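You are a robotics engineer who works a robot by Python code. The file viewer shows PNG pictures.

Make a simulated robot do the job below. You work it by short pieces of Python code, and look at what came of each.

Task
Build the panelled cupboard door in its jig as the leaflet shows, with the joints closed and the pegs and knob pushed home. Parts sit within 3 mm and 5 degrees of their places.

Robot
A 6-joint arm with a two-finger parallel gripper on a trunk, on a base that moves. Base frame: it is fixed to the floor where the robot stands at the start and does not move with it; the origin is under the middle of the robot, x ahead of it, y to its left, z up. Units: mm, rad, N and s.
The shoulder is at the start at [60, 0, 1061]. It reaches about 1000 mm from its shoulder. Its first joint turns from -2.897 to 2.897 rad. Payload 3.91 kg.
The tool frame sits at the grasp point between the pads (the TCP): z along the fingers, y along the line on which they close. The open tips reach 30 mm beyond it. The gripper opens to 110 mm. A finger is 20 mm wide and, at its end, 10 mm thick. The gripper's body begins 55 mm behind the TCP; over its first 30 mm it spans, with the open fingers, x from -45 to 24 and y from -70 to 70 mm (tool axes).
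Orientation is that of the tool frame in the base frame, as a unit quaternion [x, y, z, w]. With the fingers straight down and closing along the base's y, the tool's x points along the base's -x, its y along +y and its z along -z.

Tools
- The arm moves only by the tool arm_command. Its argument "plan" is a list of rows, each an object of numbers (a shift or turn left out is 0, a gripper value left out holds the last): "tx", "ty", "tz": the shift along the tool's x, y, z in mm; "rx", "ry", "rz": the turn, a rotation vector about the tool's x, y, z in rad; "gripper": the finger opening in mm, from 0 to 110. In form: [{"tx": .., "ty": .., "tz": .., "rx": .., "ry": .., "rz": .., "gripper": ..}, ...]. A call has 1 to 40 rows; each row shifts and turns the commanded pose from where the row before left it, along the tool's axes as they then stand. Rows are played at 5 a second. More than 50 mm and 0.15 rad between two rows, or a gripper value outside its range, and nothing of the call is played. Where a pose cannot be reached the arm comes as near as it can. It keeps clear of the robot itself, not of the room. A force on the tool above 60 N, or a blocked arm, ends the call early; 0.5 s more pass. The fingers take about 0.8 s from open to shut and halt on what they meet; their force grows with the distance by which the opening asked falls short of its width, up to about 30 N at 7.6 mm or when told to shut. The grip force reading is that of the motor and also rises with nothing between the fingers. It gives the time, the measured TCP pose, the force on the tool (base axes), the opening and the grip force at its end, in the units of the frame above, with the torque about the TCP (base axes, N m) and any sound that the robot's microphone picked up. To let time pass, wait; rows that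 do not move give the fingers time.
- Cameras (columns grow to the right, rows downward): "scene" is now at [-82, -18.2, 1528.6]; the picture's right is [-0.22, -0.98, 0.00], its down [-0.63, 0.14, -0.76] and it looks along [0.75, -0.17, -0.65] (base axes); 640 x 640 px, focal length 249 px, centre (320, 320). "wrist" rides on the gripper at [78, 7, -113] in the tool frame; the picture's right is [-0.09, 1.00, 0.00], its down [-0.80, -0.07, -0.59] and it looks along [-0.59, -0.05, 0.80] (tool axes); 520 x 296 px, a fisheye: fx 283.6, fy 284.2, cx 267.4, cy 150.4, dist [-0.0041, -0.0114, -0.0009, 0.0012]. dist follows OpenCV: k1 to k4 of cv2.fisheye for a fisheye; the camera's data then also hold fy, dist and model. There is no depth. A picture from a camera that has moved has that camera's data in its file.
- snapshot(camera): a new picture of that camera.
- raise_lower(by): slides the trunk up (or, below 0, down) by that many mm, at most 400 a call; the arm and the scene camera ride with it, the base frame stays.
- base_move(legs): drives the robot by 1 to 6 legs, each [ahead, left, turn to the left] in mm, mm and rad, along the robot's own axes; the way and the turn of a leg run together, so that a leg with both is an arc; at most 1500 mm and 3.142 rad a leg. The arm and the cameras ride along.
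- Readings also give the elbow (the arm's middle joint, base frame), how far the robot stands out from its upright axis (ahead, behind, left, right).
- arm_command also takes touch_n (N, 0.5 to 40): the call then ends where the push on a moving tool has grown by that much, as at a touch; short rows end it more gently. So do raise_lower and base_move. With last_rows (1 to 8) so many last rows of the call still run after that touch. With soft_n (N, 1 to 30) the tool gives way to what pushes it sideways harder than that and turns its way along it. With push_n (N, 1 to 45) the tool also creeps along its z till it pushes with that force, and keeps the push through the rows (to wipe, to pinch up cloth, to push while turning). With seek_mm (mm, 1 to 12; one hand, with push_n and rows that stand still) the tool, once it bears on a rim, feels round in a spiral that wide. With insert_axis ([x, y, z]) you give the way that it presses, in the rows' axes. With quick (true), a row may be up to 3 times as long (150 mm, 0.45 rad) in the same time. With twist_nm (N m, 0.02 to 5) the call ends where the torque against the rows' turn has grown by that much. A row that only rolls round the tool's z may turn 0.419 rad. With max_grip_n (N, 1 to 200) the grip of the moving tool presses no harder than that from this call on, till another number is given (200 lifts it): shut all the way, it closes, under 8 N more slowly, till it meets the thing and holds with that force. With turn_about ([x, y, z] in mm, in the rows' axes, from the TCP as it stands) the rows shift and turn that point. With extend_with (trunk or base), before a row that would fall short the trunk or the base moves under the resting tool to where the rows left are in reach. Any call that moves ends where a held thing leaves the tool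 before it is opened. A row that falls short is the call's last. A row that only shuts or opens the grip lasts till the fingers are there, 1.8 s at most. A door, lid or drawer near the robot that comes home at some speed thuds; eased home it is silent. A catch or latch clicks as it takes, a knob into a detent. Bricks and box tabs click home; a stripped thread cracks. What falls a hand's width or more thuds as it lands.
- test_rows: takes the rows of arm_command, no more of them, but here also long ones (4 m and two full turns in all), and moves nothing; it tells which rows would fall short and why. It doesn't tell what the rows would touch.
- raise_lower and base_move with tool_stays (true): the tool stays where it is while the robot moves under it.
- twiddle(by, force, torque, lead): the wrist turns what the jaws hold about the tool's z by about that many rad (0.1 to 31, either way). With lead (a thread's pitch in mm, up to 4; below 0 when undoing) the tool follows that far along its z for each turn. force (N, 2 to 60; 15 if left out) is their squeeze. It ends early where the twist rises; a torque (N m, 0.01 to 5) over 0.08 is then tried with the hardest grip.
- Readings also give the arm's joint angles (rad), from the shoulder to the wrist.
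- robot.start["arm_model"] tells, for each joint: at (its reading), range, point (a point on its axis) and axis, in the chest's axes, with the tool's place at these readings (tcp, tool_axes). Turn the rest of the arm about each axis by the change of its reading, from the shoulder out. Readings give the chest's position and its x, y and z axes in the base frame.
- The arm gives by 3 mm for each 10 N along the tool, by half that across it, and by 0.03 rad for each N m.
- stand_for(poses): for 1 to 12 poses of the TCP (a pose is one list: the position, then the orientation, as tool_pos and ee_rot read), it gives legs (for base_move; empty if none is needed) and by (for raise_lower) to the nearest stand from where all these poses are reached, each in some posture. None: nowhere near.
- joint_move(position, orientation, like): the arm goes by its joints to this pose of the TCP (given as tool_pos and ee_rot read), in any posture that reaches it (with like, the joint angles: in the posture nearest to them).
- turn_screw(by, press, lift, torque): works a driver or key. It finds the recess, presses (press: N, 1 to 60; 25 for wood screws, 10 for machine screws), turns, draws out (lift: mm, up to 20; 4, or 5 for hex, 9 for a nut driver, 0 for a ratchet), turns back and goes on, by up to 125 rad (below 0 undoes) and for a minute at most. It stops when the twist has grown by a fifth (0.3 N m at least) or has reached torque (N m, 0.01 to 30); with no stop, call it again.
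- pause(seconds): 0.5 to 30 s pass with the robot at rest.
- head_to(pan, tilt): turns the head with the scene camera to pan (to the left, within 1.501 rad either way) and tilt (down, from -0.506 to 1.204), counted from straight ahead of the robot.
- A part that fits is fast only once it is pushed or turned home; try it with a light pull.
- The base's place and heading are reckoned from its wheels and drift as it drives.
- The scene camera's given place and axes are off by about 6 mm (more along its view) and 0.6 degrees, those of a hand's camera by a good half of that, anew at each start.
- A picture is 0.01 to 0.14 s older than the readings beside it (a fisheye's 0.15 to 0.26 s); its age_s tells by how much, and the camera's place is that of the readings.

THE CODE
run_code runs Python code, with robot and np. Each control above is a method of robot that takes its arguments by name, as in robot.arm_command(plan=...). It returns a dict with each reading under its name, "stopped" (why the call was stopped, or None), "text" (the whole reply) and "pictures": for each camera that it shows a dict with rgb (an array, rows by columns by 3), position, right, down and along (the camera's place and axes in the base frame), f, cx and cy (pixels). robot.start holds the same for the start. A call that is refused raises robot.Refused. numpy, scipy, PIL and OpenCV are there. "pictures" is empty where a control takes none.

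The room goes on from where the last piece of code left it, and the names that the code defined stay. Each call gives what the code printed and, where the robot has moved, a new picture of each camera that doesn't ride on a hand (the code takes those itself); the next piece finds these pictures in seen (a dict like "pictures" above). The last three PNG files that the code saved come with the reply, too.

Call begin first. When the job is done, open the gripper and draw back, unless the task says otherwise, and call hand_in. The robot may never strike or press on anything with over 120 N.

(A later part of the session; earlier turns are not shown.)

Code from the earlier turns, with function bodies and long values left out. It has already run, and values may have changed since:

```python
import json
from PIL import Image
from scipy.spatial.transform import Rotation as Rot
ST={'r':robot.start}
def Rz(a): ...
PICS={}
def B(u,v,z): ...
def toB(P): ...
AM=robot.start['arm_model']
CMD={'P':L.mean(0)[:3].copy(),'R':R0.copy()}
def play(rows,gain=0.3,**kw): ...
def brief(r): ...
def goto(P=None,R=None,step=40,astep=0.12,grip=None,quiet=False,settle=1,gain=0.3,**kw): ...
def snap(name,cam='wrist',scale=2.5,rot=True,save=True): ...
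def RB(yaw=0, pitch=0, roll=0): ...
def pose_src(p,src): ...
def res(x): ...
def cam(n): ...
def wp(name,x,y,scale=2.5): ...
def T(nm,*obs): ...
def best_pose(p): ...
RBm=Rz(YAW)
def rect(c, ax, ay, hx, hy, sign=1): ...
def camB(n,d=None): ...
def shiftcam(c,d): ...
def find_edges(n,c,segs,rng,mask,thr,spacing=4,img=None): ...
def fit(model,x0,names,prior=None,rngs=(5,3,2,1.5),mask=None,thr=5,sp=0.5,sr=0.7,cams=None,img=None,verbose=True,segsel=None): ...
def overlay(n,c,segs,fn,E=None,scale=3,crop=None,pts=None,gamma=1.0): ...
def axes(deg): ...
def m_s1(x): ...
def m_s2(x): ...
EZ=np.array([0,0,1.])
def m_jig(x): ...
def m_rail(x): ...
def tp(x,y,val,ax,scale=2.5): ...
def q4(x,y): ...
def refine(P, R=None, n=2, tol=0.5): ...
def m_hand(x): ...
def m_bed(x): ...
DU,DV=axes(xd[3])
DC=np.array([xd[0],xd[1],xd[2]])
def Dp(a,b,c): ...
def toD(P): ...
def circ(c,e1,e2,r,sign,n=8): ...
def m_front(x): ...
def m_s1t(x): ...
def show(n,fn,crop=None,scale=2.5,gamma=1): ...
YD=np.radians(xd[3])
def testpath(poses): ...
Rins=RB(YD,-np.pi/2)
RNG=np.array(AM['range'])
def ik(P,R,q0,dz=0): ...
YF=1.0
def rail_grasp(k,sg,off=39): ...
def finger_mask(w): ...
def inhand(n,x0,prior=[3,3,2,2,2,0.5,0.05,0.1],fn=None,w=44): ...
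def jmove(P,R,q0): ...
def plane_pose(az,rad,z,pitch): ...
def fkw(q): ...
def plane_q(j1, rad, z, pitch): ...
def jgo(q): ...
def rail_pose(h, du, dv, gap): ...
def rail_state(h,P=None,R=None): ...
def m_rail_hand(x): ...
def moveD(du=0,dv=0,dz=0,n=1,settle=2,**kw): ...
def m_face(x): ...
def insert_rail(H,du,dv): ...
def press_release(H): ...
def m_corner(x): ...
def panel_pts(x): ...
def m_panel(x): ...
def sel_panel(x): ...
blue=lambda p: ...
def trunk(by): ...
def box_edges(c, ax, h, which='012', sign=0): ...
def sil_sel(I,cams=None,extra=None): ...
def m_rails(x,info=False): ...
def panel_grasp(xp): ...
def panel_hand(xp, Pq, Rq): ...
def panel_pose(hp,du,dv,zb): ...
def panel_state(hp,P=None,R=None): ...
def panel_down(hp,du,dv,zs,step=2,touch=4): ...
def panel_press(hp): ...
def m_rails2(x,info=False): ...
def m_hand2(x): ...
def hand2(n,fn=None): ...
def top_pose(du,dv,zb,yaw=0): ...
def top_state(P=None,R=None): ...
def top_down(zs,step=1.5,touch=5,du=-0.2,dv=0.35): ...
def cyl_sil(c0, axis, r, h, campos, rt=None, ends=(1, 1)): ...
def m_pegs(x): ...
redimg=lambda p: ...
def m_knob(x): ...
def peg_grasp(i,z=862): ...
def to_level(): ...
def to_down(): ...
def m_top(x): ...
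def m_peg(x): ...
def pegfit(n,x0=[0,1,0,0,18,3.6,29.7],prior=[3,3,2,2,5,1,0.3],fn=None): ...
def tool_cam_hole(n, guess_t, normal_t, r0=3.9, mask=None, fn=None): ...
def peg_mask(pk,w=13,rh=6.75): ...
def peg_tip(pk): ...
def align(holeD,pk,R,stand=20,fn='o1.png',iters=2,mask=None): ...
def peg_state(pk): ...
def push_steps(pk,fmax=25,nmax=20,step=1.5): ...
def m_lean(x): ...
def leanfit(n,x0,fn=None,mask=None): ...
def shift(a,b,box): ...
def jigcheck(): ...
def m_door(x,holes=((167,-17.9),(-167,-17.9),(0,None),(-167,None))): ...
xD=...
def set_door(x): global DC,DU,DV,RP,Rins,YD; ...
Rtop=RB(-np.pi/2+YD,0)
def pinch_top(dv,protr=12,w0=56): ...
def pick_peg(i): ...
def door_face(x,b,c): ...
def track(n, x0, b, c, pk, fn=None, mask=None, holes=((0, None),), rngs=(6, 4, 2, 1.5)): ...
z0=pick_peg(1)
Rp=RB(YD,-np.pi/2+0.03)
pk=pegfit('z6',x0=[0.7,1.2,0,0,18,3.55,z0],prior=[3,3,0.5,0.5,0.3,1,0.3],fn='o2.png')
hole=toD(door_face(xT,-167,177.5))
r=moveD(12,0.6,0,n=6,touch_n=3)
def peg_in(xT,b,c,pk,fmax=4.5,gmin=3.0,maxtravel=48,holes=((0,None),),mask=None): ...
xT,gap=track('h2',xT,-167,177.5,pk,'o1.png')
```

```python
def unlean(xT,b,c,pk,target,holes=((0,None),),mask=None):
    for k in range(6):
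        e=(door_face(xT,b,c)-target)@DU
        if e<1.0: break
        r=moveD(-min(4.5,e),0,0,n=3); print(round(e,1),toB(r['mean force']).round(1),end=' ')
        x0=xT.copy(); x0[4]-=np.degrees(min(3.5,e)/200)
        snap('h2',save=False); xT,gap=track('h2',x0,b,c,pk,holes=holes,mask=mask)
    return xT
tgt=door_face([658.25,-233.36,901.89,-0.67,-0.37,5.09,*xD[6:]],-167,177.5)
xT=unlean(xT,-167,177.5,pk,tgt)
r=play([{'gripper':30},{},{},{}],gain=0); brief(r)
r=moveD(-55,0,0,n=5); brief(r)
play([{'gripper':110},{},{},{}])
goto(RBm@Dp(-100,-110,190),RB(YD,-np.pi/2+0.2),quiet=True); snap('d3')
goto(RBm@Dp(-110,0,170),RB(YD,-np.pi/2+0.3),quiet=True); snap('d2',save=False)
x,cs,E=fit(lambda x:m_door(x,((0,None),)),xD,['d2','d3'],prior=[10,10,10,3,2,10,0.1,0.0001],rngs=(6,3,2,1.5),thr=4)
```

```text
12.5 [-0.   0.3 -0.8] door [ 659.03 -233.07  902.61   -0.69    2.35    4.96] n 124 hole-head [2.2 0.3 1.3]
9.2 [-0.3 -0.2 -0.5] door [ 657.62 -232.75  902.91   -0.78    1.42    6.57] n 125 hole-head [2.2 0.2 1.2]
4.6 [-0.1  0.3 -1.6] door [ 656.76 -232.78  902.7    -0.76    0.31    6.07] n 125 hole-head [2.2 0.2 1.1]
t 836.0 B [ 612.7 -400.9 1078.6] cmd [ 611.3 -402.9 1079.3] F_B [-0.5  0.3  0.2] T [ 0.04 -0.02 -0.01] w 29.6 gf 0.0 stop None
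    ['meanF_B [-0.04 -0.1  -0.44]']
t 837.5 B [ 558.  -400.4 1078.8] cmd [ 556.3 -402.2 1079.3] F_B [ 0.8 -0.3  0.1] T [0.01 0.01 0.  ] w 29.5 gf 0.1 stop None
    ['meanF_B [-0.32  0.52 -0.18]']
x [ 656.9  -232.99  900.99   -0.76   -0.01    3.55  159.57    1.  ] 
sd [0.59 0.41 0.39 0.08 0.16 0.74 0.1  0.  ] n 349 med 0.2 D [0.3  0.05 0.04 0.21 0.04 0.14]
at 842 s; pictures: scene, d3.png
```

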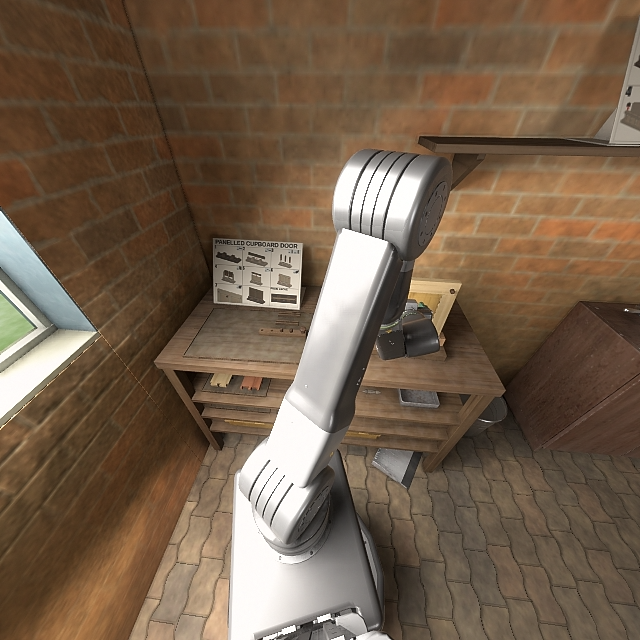

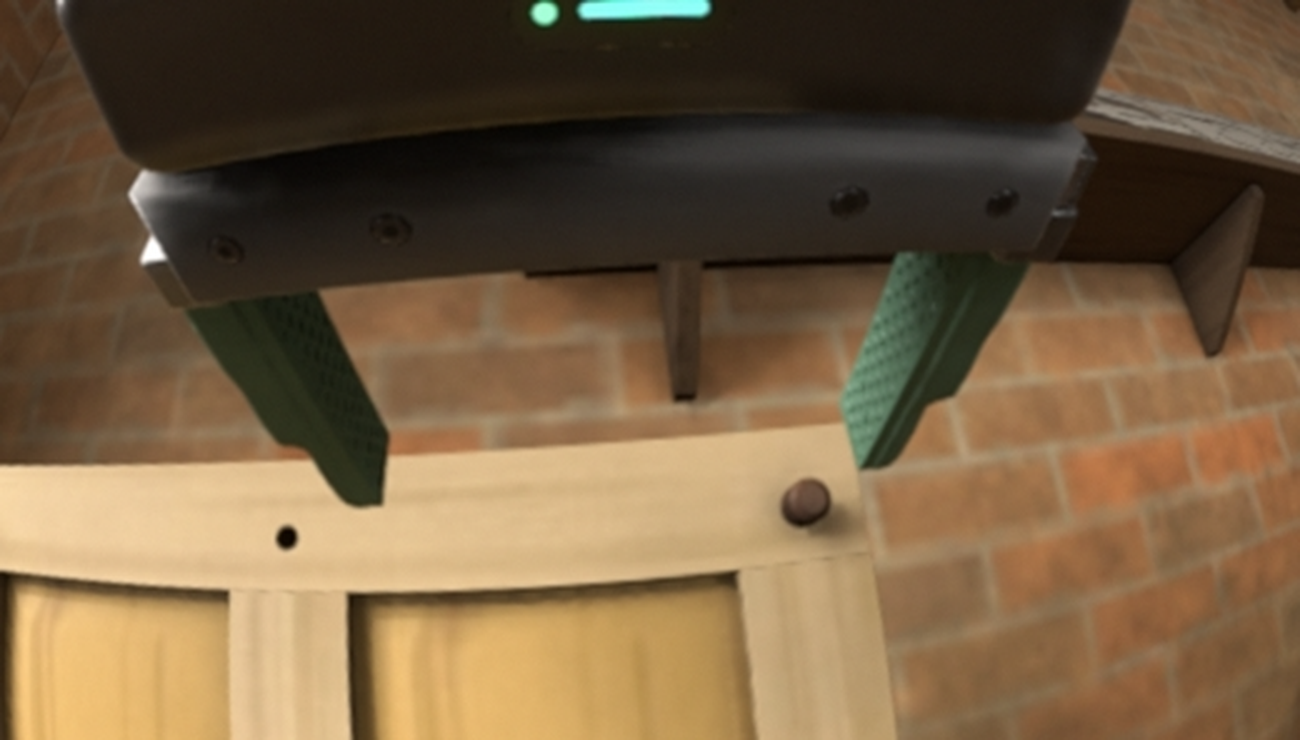

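```python
goto(RBm@Dp(-110,110,210),Rins,quiet=True)
to_down()
trunk(55)
goto(RBm@Dp(-60,0,290),RB(-0.8),quiet=True)
testpath([(RBm@Dp(-21,-144,260),Rtop),(RBm@Dp(-6,-167,245),Rtop)])
goto(RBm@Dp(-21,-144,270),Rtop,quiet=True)
goto(RBm@Dp(-21,-144,247),Rtop,quiet=True); snap('d7',save=False)
pinch_top(-167,protr=13)
goto(RBm@Dp(-21,-144,247),Rtop,grip=110,quiet=True); snap('d8',save=False)
Image.fromarray(np.hstack([np.array(show(n,None,(500,380,720,560),10,0.8)) for n in('d7','d8')])).save('o1.png')
Image.fromarray(np.hstack([np.array(show(n,None,(400,260,850,640),4,0.8)) for n in('n1','n2')])).save('o2.png')
```

```text
[ 539.2  -37.6 1190.9] [0.305, 0.175, 0.0, 2.051, -0.016, -0.438, 0.01] None
[ 540.9  -37.9 1189.1] [0.3, 0.155, 0.0, 1.693, -0.007, 0.592, 0.007] None
[ 541.   -37.9 1188.9] [0.304, 0.368, 0.0, 1.304, 0.003, 1.368, -0.009] None
trunk 54.299999999999955 None
t 851.4 B [ 539.3  -36.2 1244.7] cmd [ 540.   -38.  1244.3] F_B [-0.4 -0.  -0.2] T [ 0.   -0.01  0.06] w 109.7 gf 0.1 stop None
3 every row is in reach
err B [ 1.09  0.8  -1.8 ] rot mrad [ 0.  -0.   1.6]
t 862.0 B [ 643.6 -398.6 1099.4] cmd [ 645.7 -400.1 1099.3] F_B [-0.1  0.4 -0.2] T [ 0.03 -0.   -0.01] w 56.0 gf 0.1 stop None
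t 869.7 B [ 645.5 -398.6 1098.9] cmd [ 645.7 -400.1 1099.3] F_B [0.8 0.8 0.3] T [-0.   -0.06 -0.09] w 34.4 gf 29.5 stop None
    ['meanF_B [0.28 0.17 0.2 ]']
width 34.4
at 875 s; pictures: scene, o1.png, o2.png
```

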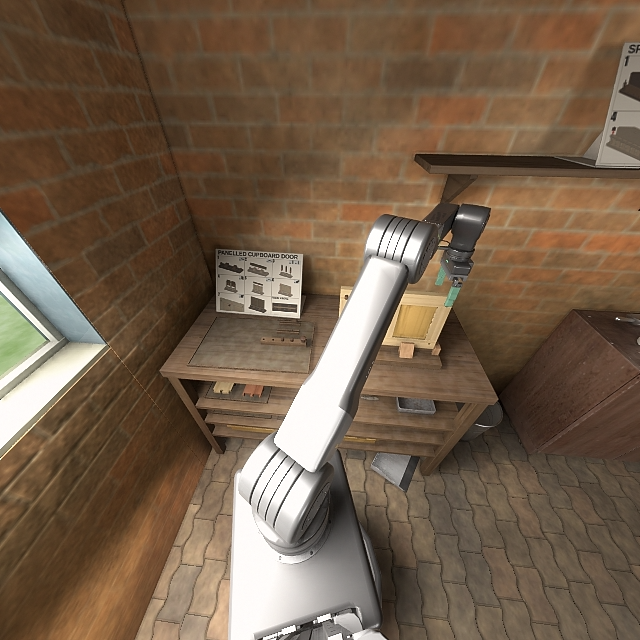

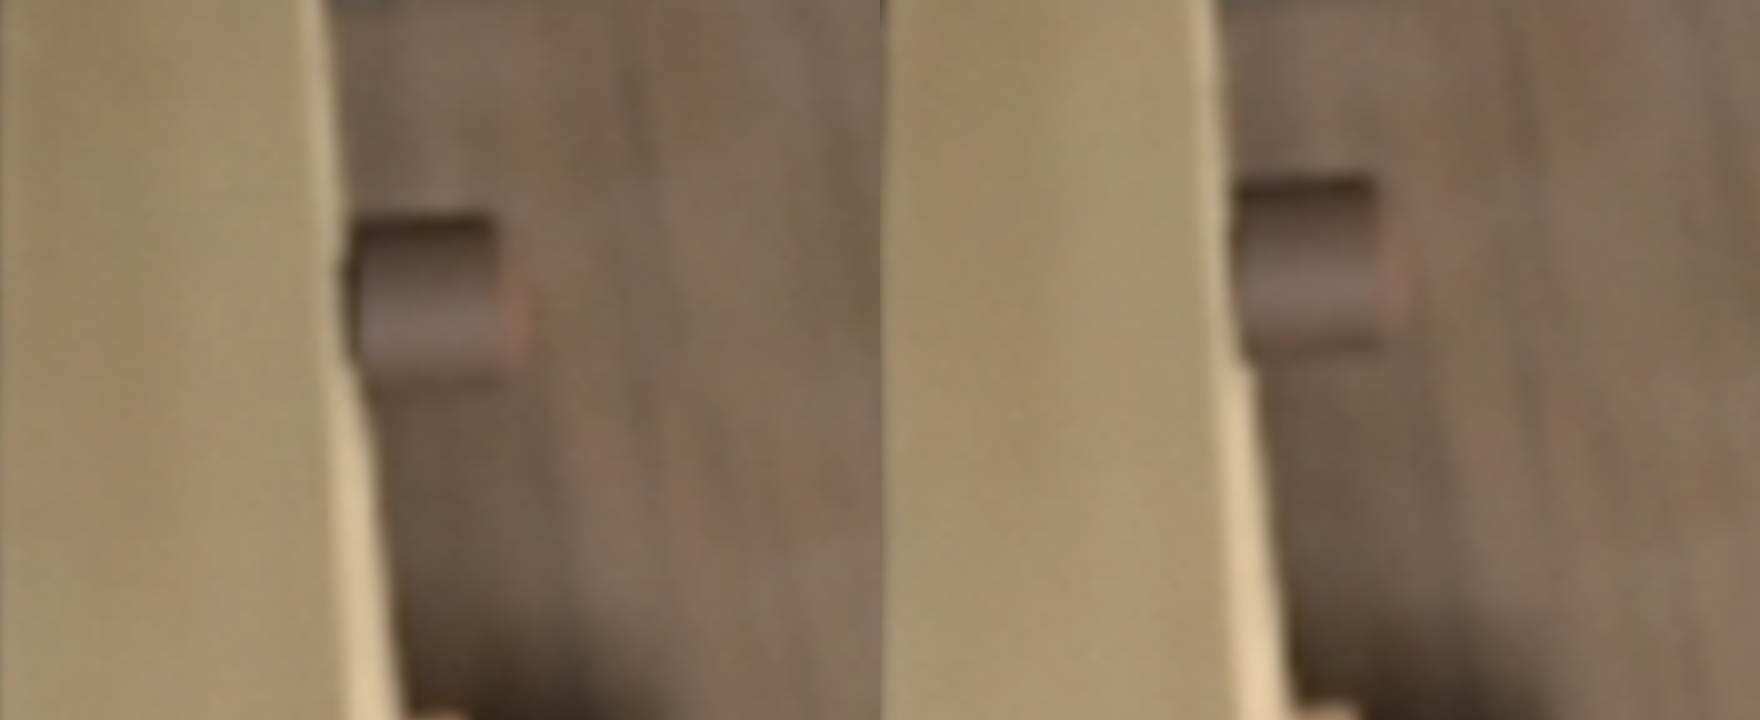

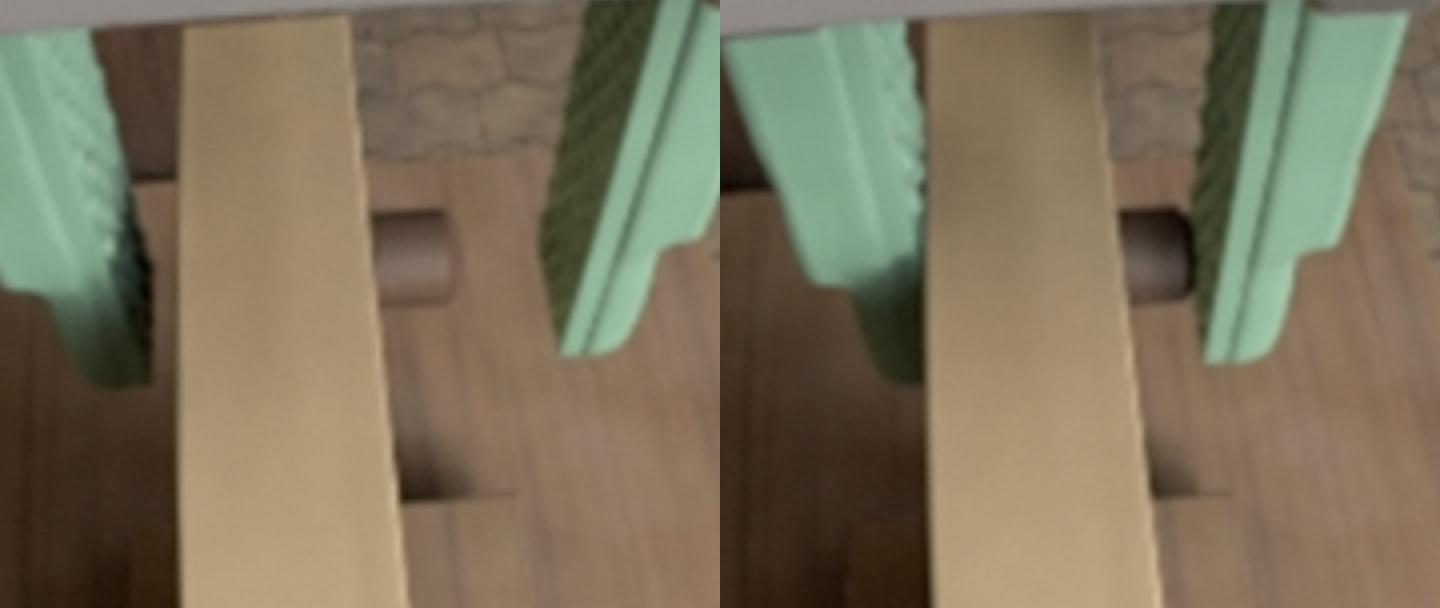

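```python
import inspect
print(RNG)
print(json.dumps(AM)[:1500] if isinstance(AM,dict) else AM)
dzt=1061-ST['r']['chest position'][2]
def Rroll(a,pitch=0.03): return RB(YD,-np.pi/2+pitch)@Rz(a)
for dv in(167,-167):
  for extra in (0,-100):
    for a in(-2.8,2.8):
        for du,dz in[(-110,250),(-100,-18),(-41,-18)]:
            q,ok=ik(RBm@Dp(du,dv,dz),Rroll(a),[0.4,0.7,0,2,0,-1,a],dzt+extra); print(dv,extra,a,du,dz,q.round(2),ok)
```

```text
[[-2.862  2.862]
 [-1.466  2.059]
 [ 0.     0.   ]
 [ 0.035  2.653]
 [-2.862  2.862]
 [-2.007  2.007]
 [-3.002  3.002]]
{"at": [-0.73618, 0.37367, 0.0, 1.47271, 0.0, 1.29538, 0.73601], "range": [[-2.86234, 2.86234], [-1.46608, 2.05949], [0.0, 0.0], [0.03491, 2.6529], [-2.86234, 2.86234], [-2.00713, 2.00713], [-3.00197, 3.00197]], "point": [[59.5, -0.7, -179.8], [59.4, -0.9, 0.2], [94.3, 30.6, 120.3], [141.0, 72.9, 418.8], [213.1, 138.3, 339.5], [431.5, 248.2, 273.1], [431.5, 248.3, 203.1]], "axis": [[0.0005, 0.0008, -1.0], [-0.6714, 0.7411, 0.0002], [0.0, 0.0, 0.0], [-0.6714, 0.7411, 0.0002], [0.7133, 0.6463, -0.2711], [-0.6714, 0.7411, 0.0002], [0.0006, 0.0007, -1.0]], "slides": [false, false, false, false, false, false, false], "tcp": [431.6, 248.4, 68.1], "tool_axes": [[-1.0, -0.0001, -0.0006], [-0.0001, 1.0, 0.0007], [0.0006, 0.0007, -1.0]]}
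167 0 -2.8 -110 250 [ 0.37  0.39  0.    2.13 -0.05 -0.92 -2.77] True
167 0 -2.8 -100 -18 [ 0.37  1.26  0.    2.02 -0.04 -1.68 -2.81] True
167 0 -2.8 -41 -18 [ 0.37  1.23  0.    1.87 -0.03 -1.5  -2.8 ] True
167 0 2.8 -110 250 [ 0.37  0.39  0.    2.13 -0.05 -0.92  2.83] True
167 0 2.8 -100 -18 [ 0.37  1.26  0.    2.02 -0.04 -1.68  2.79] True
167 0 2.8 -41 -18 [ 0.37  1.23  0.    1.87 -0.03 -1.5   2.8 ] True
167 -100 -2.8 -110 250 [ 0.37  0.14  0.    2.01 -0.08 -0.55 -2.74] True
167 -100 -2.8 -100 -18 [ 0.37  0.95  0.    2.12 -0.04 -1.47 -2.8 ] True
167 -100 -2.8 -41 -18 [ 0.37  0.95  0.    1.96 -0.03 -1.31 -2.79] True
167 -100 2.8 -110 250 [ 0.37  0.14  0.    2.01 -0.08 -0.55  2.86] True
167 -100 2.8 -100 -18 [ 0.37  0.95  0.    2.12 -0.04 -1.47  2.8 ] True
167 -100 2.8 -41 -18 [ 0.37  0.95  0.    1.96 -0.03 -1.31  2.81] True
-167 0 -2.8 -110 250 [ 1.23  0.72  0.    1.66 -1.07 -1.11 -2.16] True
-167 0 -2.8 -100 -18 [ 1.2   1.28  0.    1.56 -0.9  -1.35 -2.57] True
-167 0 -2.8 -41 -18 [ 1.11  1.3   0.    1.43 -0.83 -1.26 -2.51] True
-167 0 2.8 -110 250 [ 1.23  0.72  0.    1.66 -1.07 -1.11  3.44] False
-167 0 2.8 -100 -18 [ 1.2   1.28  0.    1.56 -0.9  -1.35  3.03] False
-167 0 2.8 -41 -18 [ 1.11  1.3   0.    1.43 -0.83 -1.26  3.09] False
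-167 -100 -2.8 -110 250 [ 1.25  0.58  0.    1.58 -1.2  -1.02 -1.91] True
-167 -100 -2.8 -100 -18 [ 1.2   1.06  0.    1.65 -0.93 -1.27 -2.45] True
-167 -100 -2.8 -41 -18 [ 1.11  1.1   0.    1.52 -0.87 -1.18 -2.41] True
-167 -100 2.8 -110 250 [ 1.25  0.58  0.    1.58 -1.2  -1.02  3.69] False
-167 -100 2.8 -100 -18 [ 1.2   1.06  0.    1.65 -0.93 -1.27  3.15] False
-167 -100 2.8 -41 -18 [ 1.11  1.1   0.    1.52 -0.87 -1.18  3.19] False
at 875 s; pictures: none, as the robot has not moved
```

```python
r=goto(CMD['P']+[0,0,60],quiet=True)
r=goto(B(560,-100,1260),RB(-0.8))
trunk(1061-ST['r']['chest position'][2])
print(ST['r']['chest position'],ST['r']['joint angles'])
r=goto(B(560,60,1200),RB(-0.5))
jigcheck()
```

```text
t 878.1 B [ 562.9  -98.9 1262.4] cmd [ 560.9  -99.7 1260.7] F_B [-0.1  0.2 -0.6] T [ 0.01  0.   -0.02] w 110.0 gf 0.2 stop None
trunk -51.5 None
t 879.4 B [ 562.6  -99.1 1211.8] cmd [ 560.9  -99.7 1209.2] F_B [-0.  -0.5 -0.6] T [-0.    0.04 -0.02] w 110.0 gf 0.0 stop None
[0.4, -0.1, 1061.9] [0.422, 0.478, 0.0, 1.094, -0.002, 1.571, 0.702]
t 881.3 B [ 564.1   55.2 1200.4] cmd [ 561.2   58.6 1200.1] F_B [-0.1 -0.4  0.8] T [ 0.01  0.01 -0.01] w 110.0 gf 0.1 stop None
{'cheekR': [-0.92, -0.55], 'cheekL': [-0.9, -1.23], 'baseR': [-0.71, -0.02], 'tray': [-0.05, 0.14], 'tableR': [-0.11, 0.08], 'pen': [-0.13, 0.13], 'shelf': [-0.35, -0.0]}
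at 881 s; pictures: scene
```

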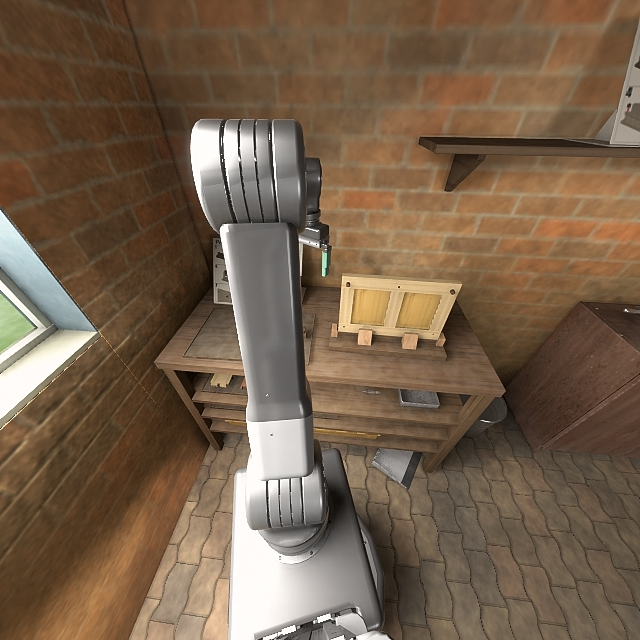

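```python
z0=pick_peg(2)
snap('y4')
pk=pegfit('y4',x0=[0.7,1.2,0,0,18,3.55,z0],prior=[3,3,0.5,0.5,0.3,1,0.3],fn='o1.png')
brief(ST['r'])
```

```text
err B [-1.08  1.09 -0.61] rot mrad [-0.   0.   1.4]
t 888.4 B [648.8 184.  863.2] cmd [648.4 184.9 861.1] F_B [ 0.1  1.2 -0.6] T [-0.   -0.02 -0.03] w 23.0 gf 0.0 stop None
    ['meanF_B [ 0.32  0.17 -0.02]']
t 889.8 B [648.7 184.4 863.5] cmd [648.5 184.8 861.8] F_B [-0.5  0.8 -0.3] T [ 0.05 -0.02  0.01] w 12.3 gf 30.2 stop None
    ['meanF_B [-0.12  0.08  0.  ]']
grasp [648.002 183.949 862.786] z0 32.18638542467238
t 892.5 B [649.3 184.1 893.6] cmd [648.8 184.6 892.4] F_B [-0.3 -0.1  1.1] T [ 0.   -0.01  0.01] w 12.2 gf 30.3 stop None
    ['meanF_B [0.1  0.05 0.14]']
x [ 0.55  1.34  0.06  0.1  18.02  3.52 32.16] 
sd [0.22 0.11 0.46 0.37 0.29 0.22 0.3 ] n 44 med 0.19 D [0. 0. 0. 0. 0. 0.]
t 896.1 B [ 539.2  100.5 1192.2] cmd [ 539.8  100.1 1190.7] F_B [-0.2 -0.4  0.1] T [-0.01  0.01  0.  ] w 12.2 gf 30.4 stop None
    ['meanF_B [-0.1   0.04 -0.04]']
at 896 s; pictures: scene, y4.png, o1.png
```

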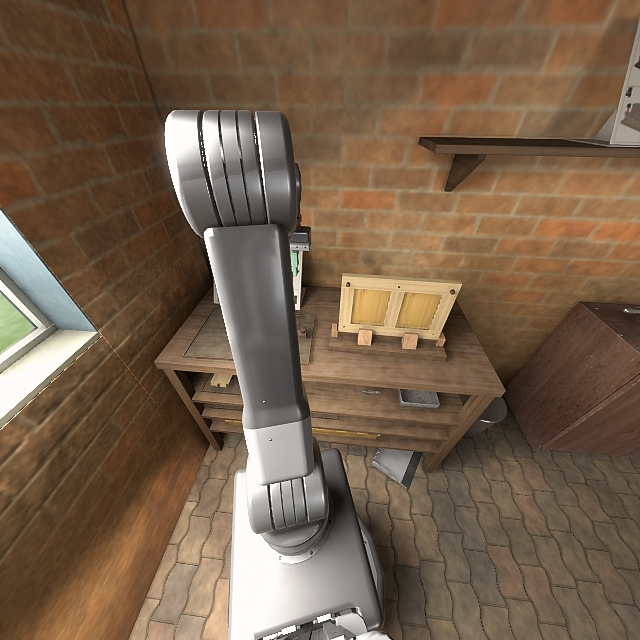

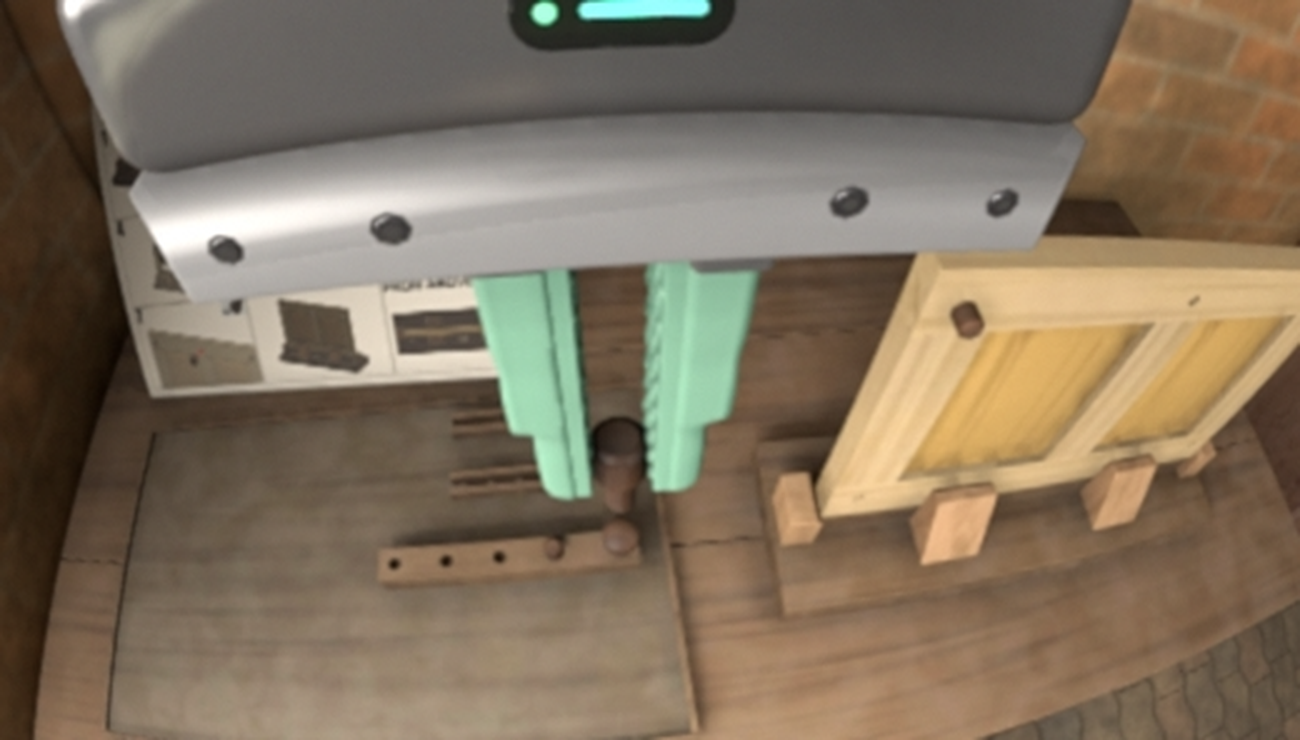

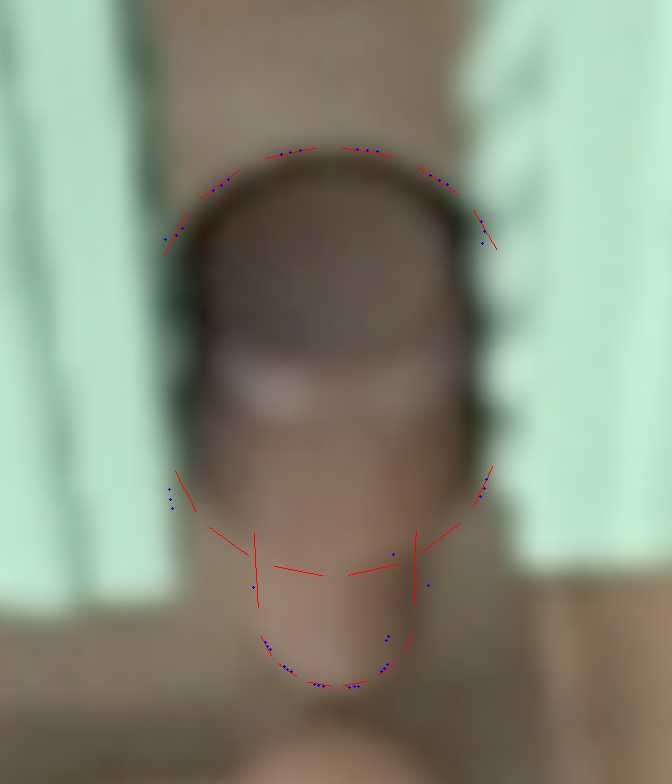

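```python
to_level()
r=goto(RBm@Dp(-130,190,230),Rins)
ROLL=-2.8
rows=[{'rz':ROLL/14} for _ in range(14)]+[{},{}]
print(robot.test_rows(plan=rows)['text'])
r=play(rows,gain=0); brief(r); print(r['joint angles'])
Rp=Rroll(ROLL,0.0)
print(Rot.from_matrix(Rp@CMD['R'].T).as_rotvec())
testpath([(RBm@Dp(-120,167,40),Rp),(RBm@Dp(-100,167,-18),Rp),(RBm@Dp(-40,167,-18),Rp)])
snap('y5',rot=False)
```

```text
[ 540.1  -36.5 1190.6] [0.3, 0.154, 0.0, 1.696, 0.005, 0.59, -0.002] None
[ 540.3  -37.5 1190.6] [0.3, 0.178, 0.0, 2.051, -0.002, -0.44, 0.005] None
[ 540.2  -37.2 1190.2] [0.298, 0.267, 0.0, 2.117, 0.002, -0.794, 0.002] None
t 903.1 B [ 527.9  -43.  1128.6] cmd [ 528.4  -42.5 1129.8] F_B [-0.4  0.8  0.3] T [-0.01  0.03  0.  ] w 12.2 gf 30.1 stop None
every row is in reach
t 906.3 B [ 528.8  -42.3 1130.1] cmd [ 528.4  -42.5 1129.8] F_B [-0.3  0.3 -0.3] T [-0.01 -0.01  0.02] w 12.2 gf 30.3 stop None
    ['meanF_B [-0.31  0.4  -0.32]']
[0.291, 0.445, 0.0, 2.201, 0.049, -1.08, -2.82]
[ 0.  0. -0.]
3 every row is in reach
at 907 s; pictures: scene, y5.png
```

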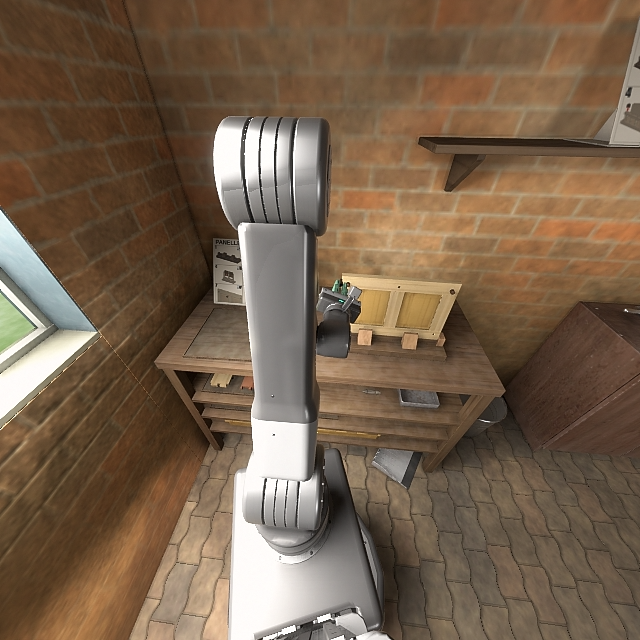

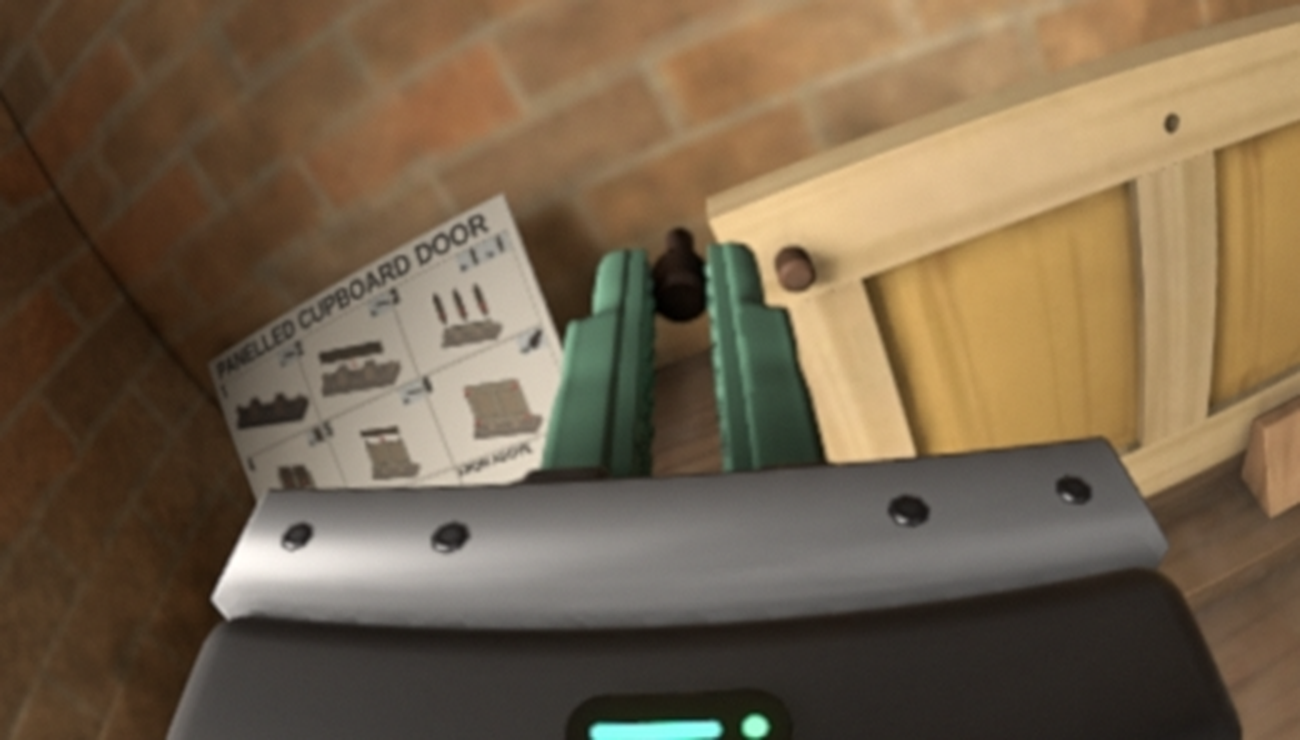

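```python
r=goto(RBm@Dp(-115,167,50),Rp,step=30)
snap('y6',rot=False)
r=goto(RBm@Dp(-105,167,-17),Rp,step=10,touch_n=4,settle=2)
snap('h',rot=False)
pk2=pegfit('h',x0=pk,prior=[3,3,0.5,0.5,0.3,1,0.3],fn='o1.png')
```

```text
t 908.9 B [544.3 -62.6 949.5] cmd [543.6 -64.6 950.1] F_B [-0.7 -0.8 -0.4] T [-0.01  0.03  0.01] w 12.2 gf 29.7 stop None
t 913.2 B [553.1 -64.1 885.9] cmd [553.2 -65.1 884.1] F_B [-0.2  0.3 -0.5] T [-0.01  0.02  0.  ] w 12.2 gf 30.0 stop None
    ['meanF_B [-0.1   0.19  0.19]']
x [ 0.58  1.16 -0.31 -0.01 17.89  3.45 32.24] 
sd [0.22 0.11 0.42 0.35 0.28 0.14 0.3 ] n 48 med 0.2 D [0. 0. 0. 0. 0. 0.]
at 914 s; pictures: scene, y6.png, h.png, o1.png
```

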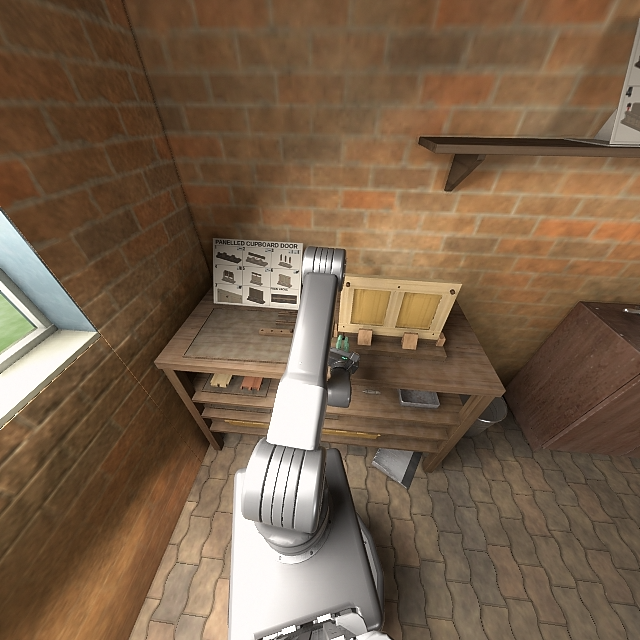

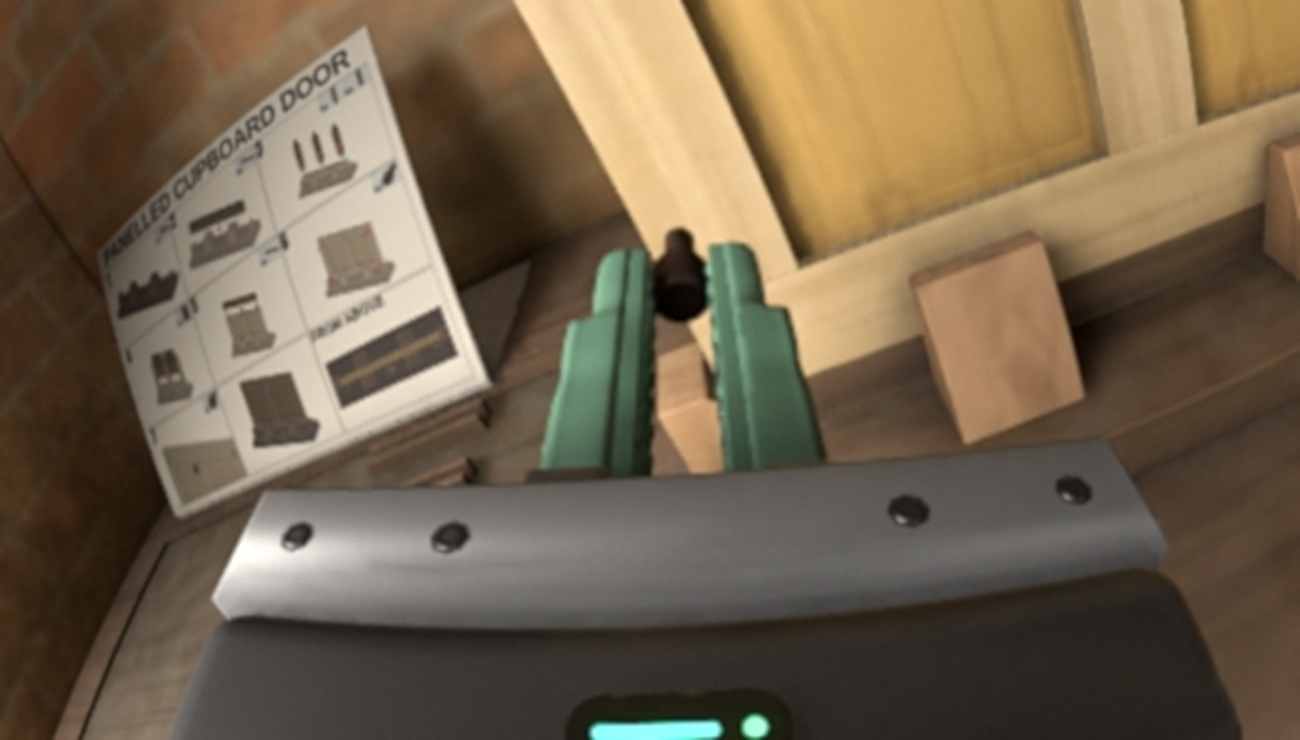

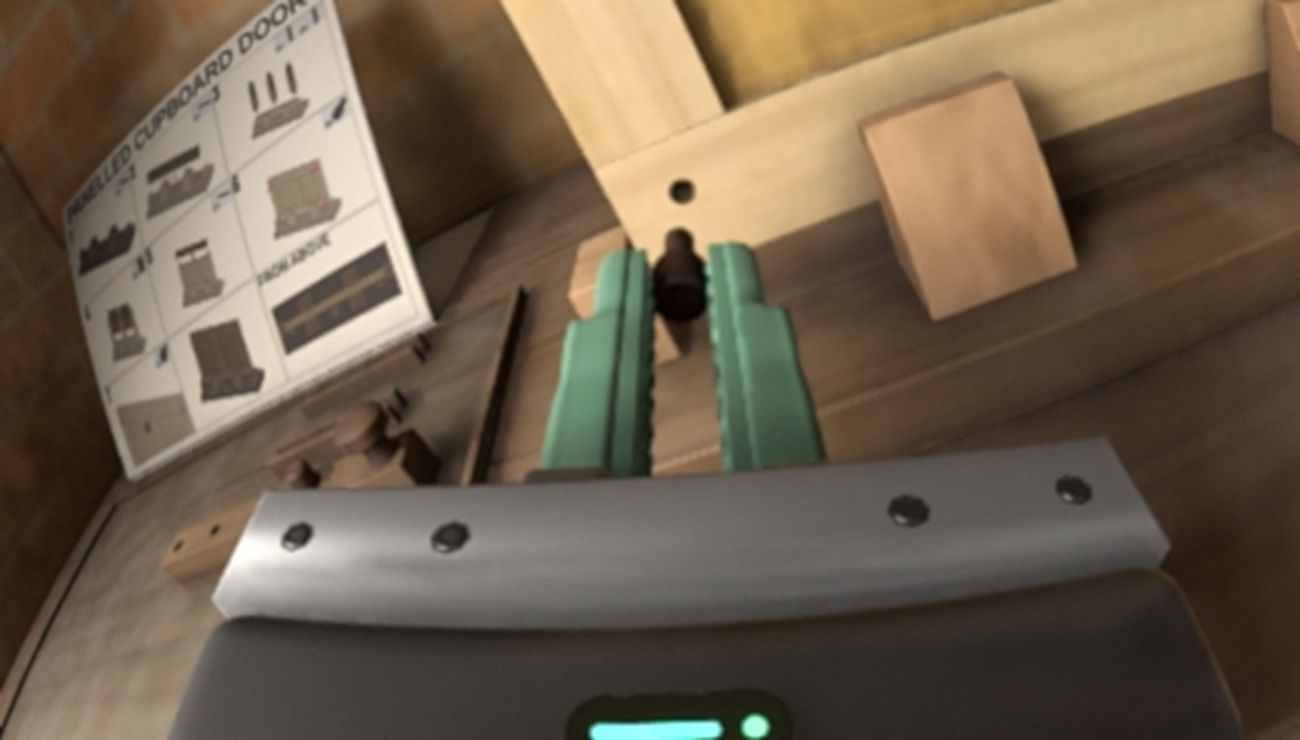

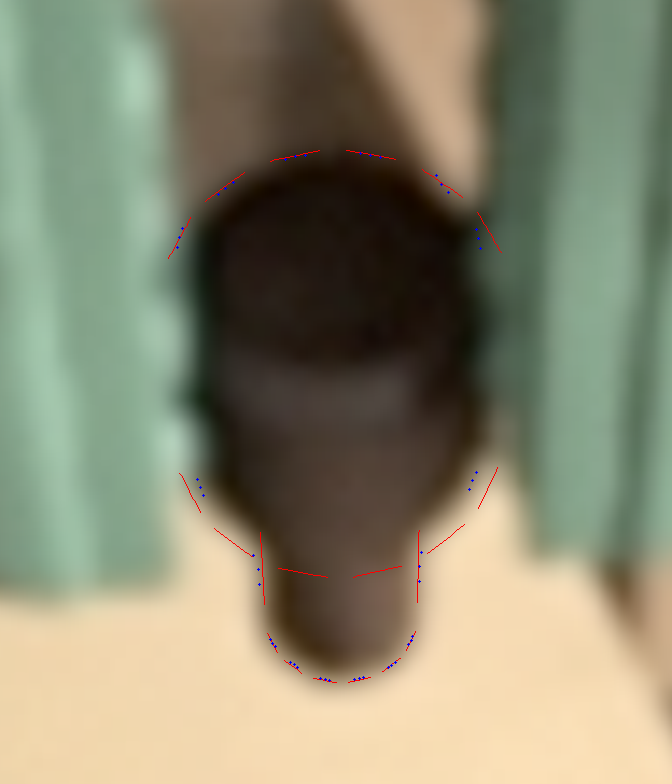

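```python
pk=(pk+pk2)/2
xT,gap=track('h',xD,167,-17.9,pk,fn='o2.png',holes=((167,-17.9),))
print(toD(door_face(xT,167,-17.9)) if 'toD' in globals() else '', door_face(xD,167,-17.9),door_face(xT,167,-17.9))
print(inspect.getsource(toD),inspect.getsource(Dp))
hD=door_face(xD,167,-17.9)-DC; hD=[hD@DU,hD@DV,hD[2]]; print(hD)
dist=align(hD,pk,Rp,stand=20,iters=3)
```

```text
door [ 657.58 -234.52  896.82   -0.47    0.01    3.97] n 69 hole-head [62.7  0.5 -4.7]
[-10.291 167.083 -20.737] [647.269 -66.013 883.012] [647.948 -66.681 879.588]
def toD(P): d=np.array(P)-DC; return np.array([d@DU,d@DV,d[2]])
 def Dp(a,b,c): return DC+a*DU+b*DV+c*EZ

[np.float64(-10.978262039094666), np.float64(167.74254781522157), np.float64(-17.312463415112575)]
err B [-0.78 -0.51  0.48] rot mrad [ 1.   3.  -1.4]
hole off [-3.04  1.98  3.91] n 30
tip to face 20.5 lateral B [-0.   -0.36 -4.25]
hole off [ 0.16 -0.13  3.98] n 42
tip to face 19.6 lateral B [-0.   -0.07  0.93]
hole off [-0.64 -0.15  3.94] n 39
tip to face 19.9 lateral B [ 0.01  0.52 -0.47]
at 918 s; pictures: scene, o2.png, o1.png
```

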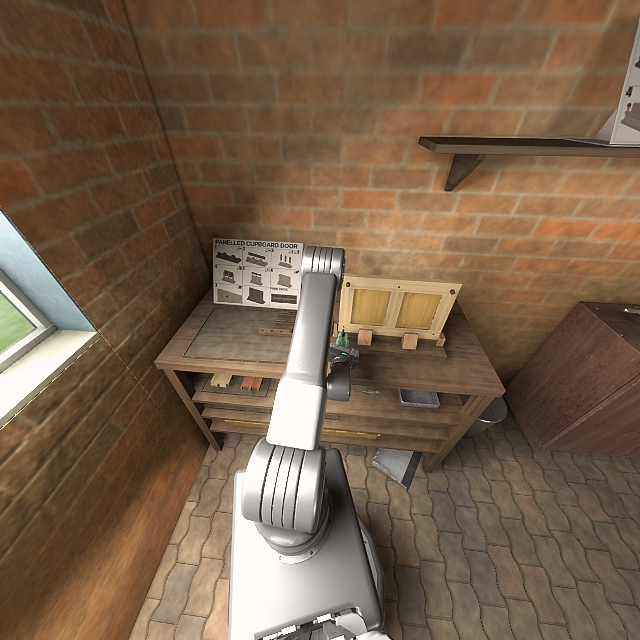

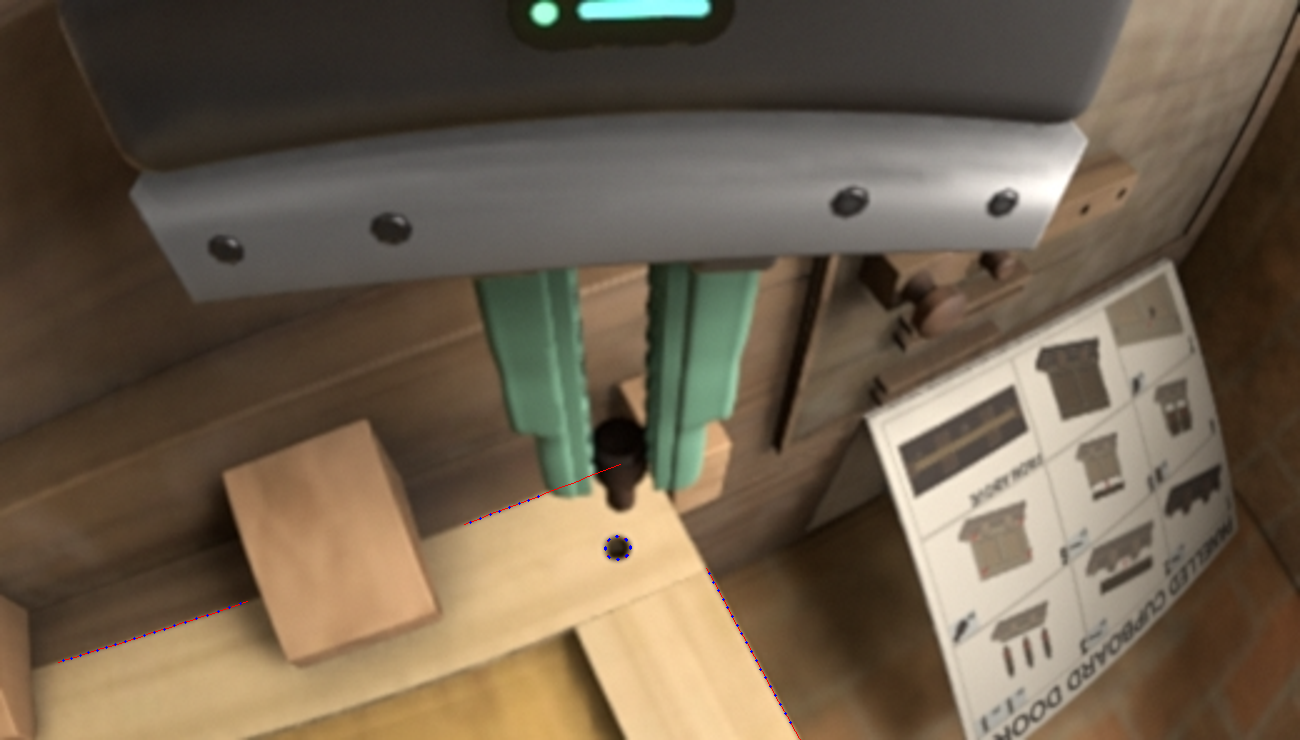

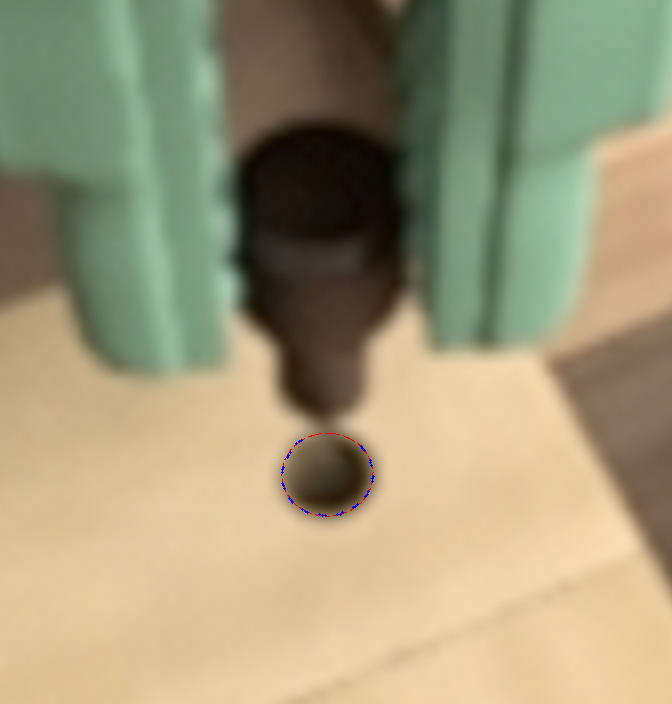

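```python
r=moveD(10,0,0,n=4); brief(r)
snap('h2',save=False); xT,gap=track('h2',xT,167,-17.9,pk,holes=((167,-17.9),))
show('h2','o2.png',crop=(440,340,800,640),scale=7)
xT,gap=peg_in(xT,167,-17.9,pk,fmax=4.5,gmin=1.0,maxtravel=36,holes=())
snap('h3',rot=False)
```

```text
t 919.6 B [588.1 -65.3 879.6] cmd [586.7 -64.2 879.3] F_B [-0.5  0.2 -0.1] T [ 0.02  0.03 -0.01] w 12.2 gf 29.9 stop None
    ['meanF_B [ 0.17 -0.3   0.08]']
door [ 656.7  -235.16  896.81   -0.49   -0.08    4.38] n 65 hole-head [27.8 -0.4  0.3]
4 [-1.9 -0.4  0.1] door [ 656.87 -234.74  897.04   -0.54    0.05    4.63] n 50 hole-head [24.7  0.1  0.4]
6 [-4.8 -1.   1.4] door [ 657.1  -234.88  897.03   -0.58   -0.04    4.61] n 50 hole-head [24.7 -0.4  0.6]
at 925 s; pictures: scene, o2.png, h3.png
```

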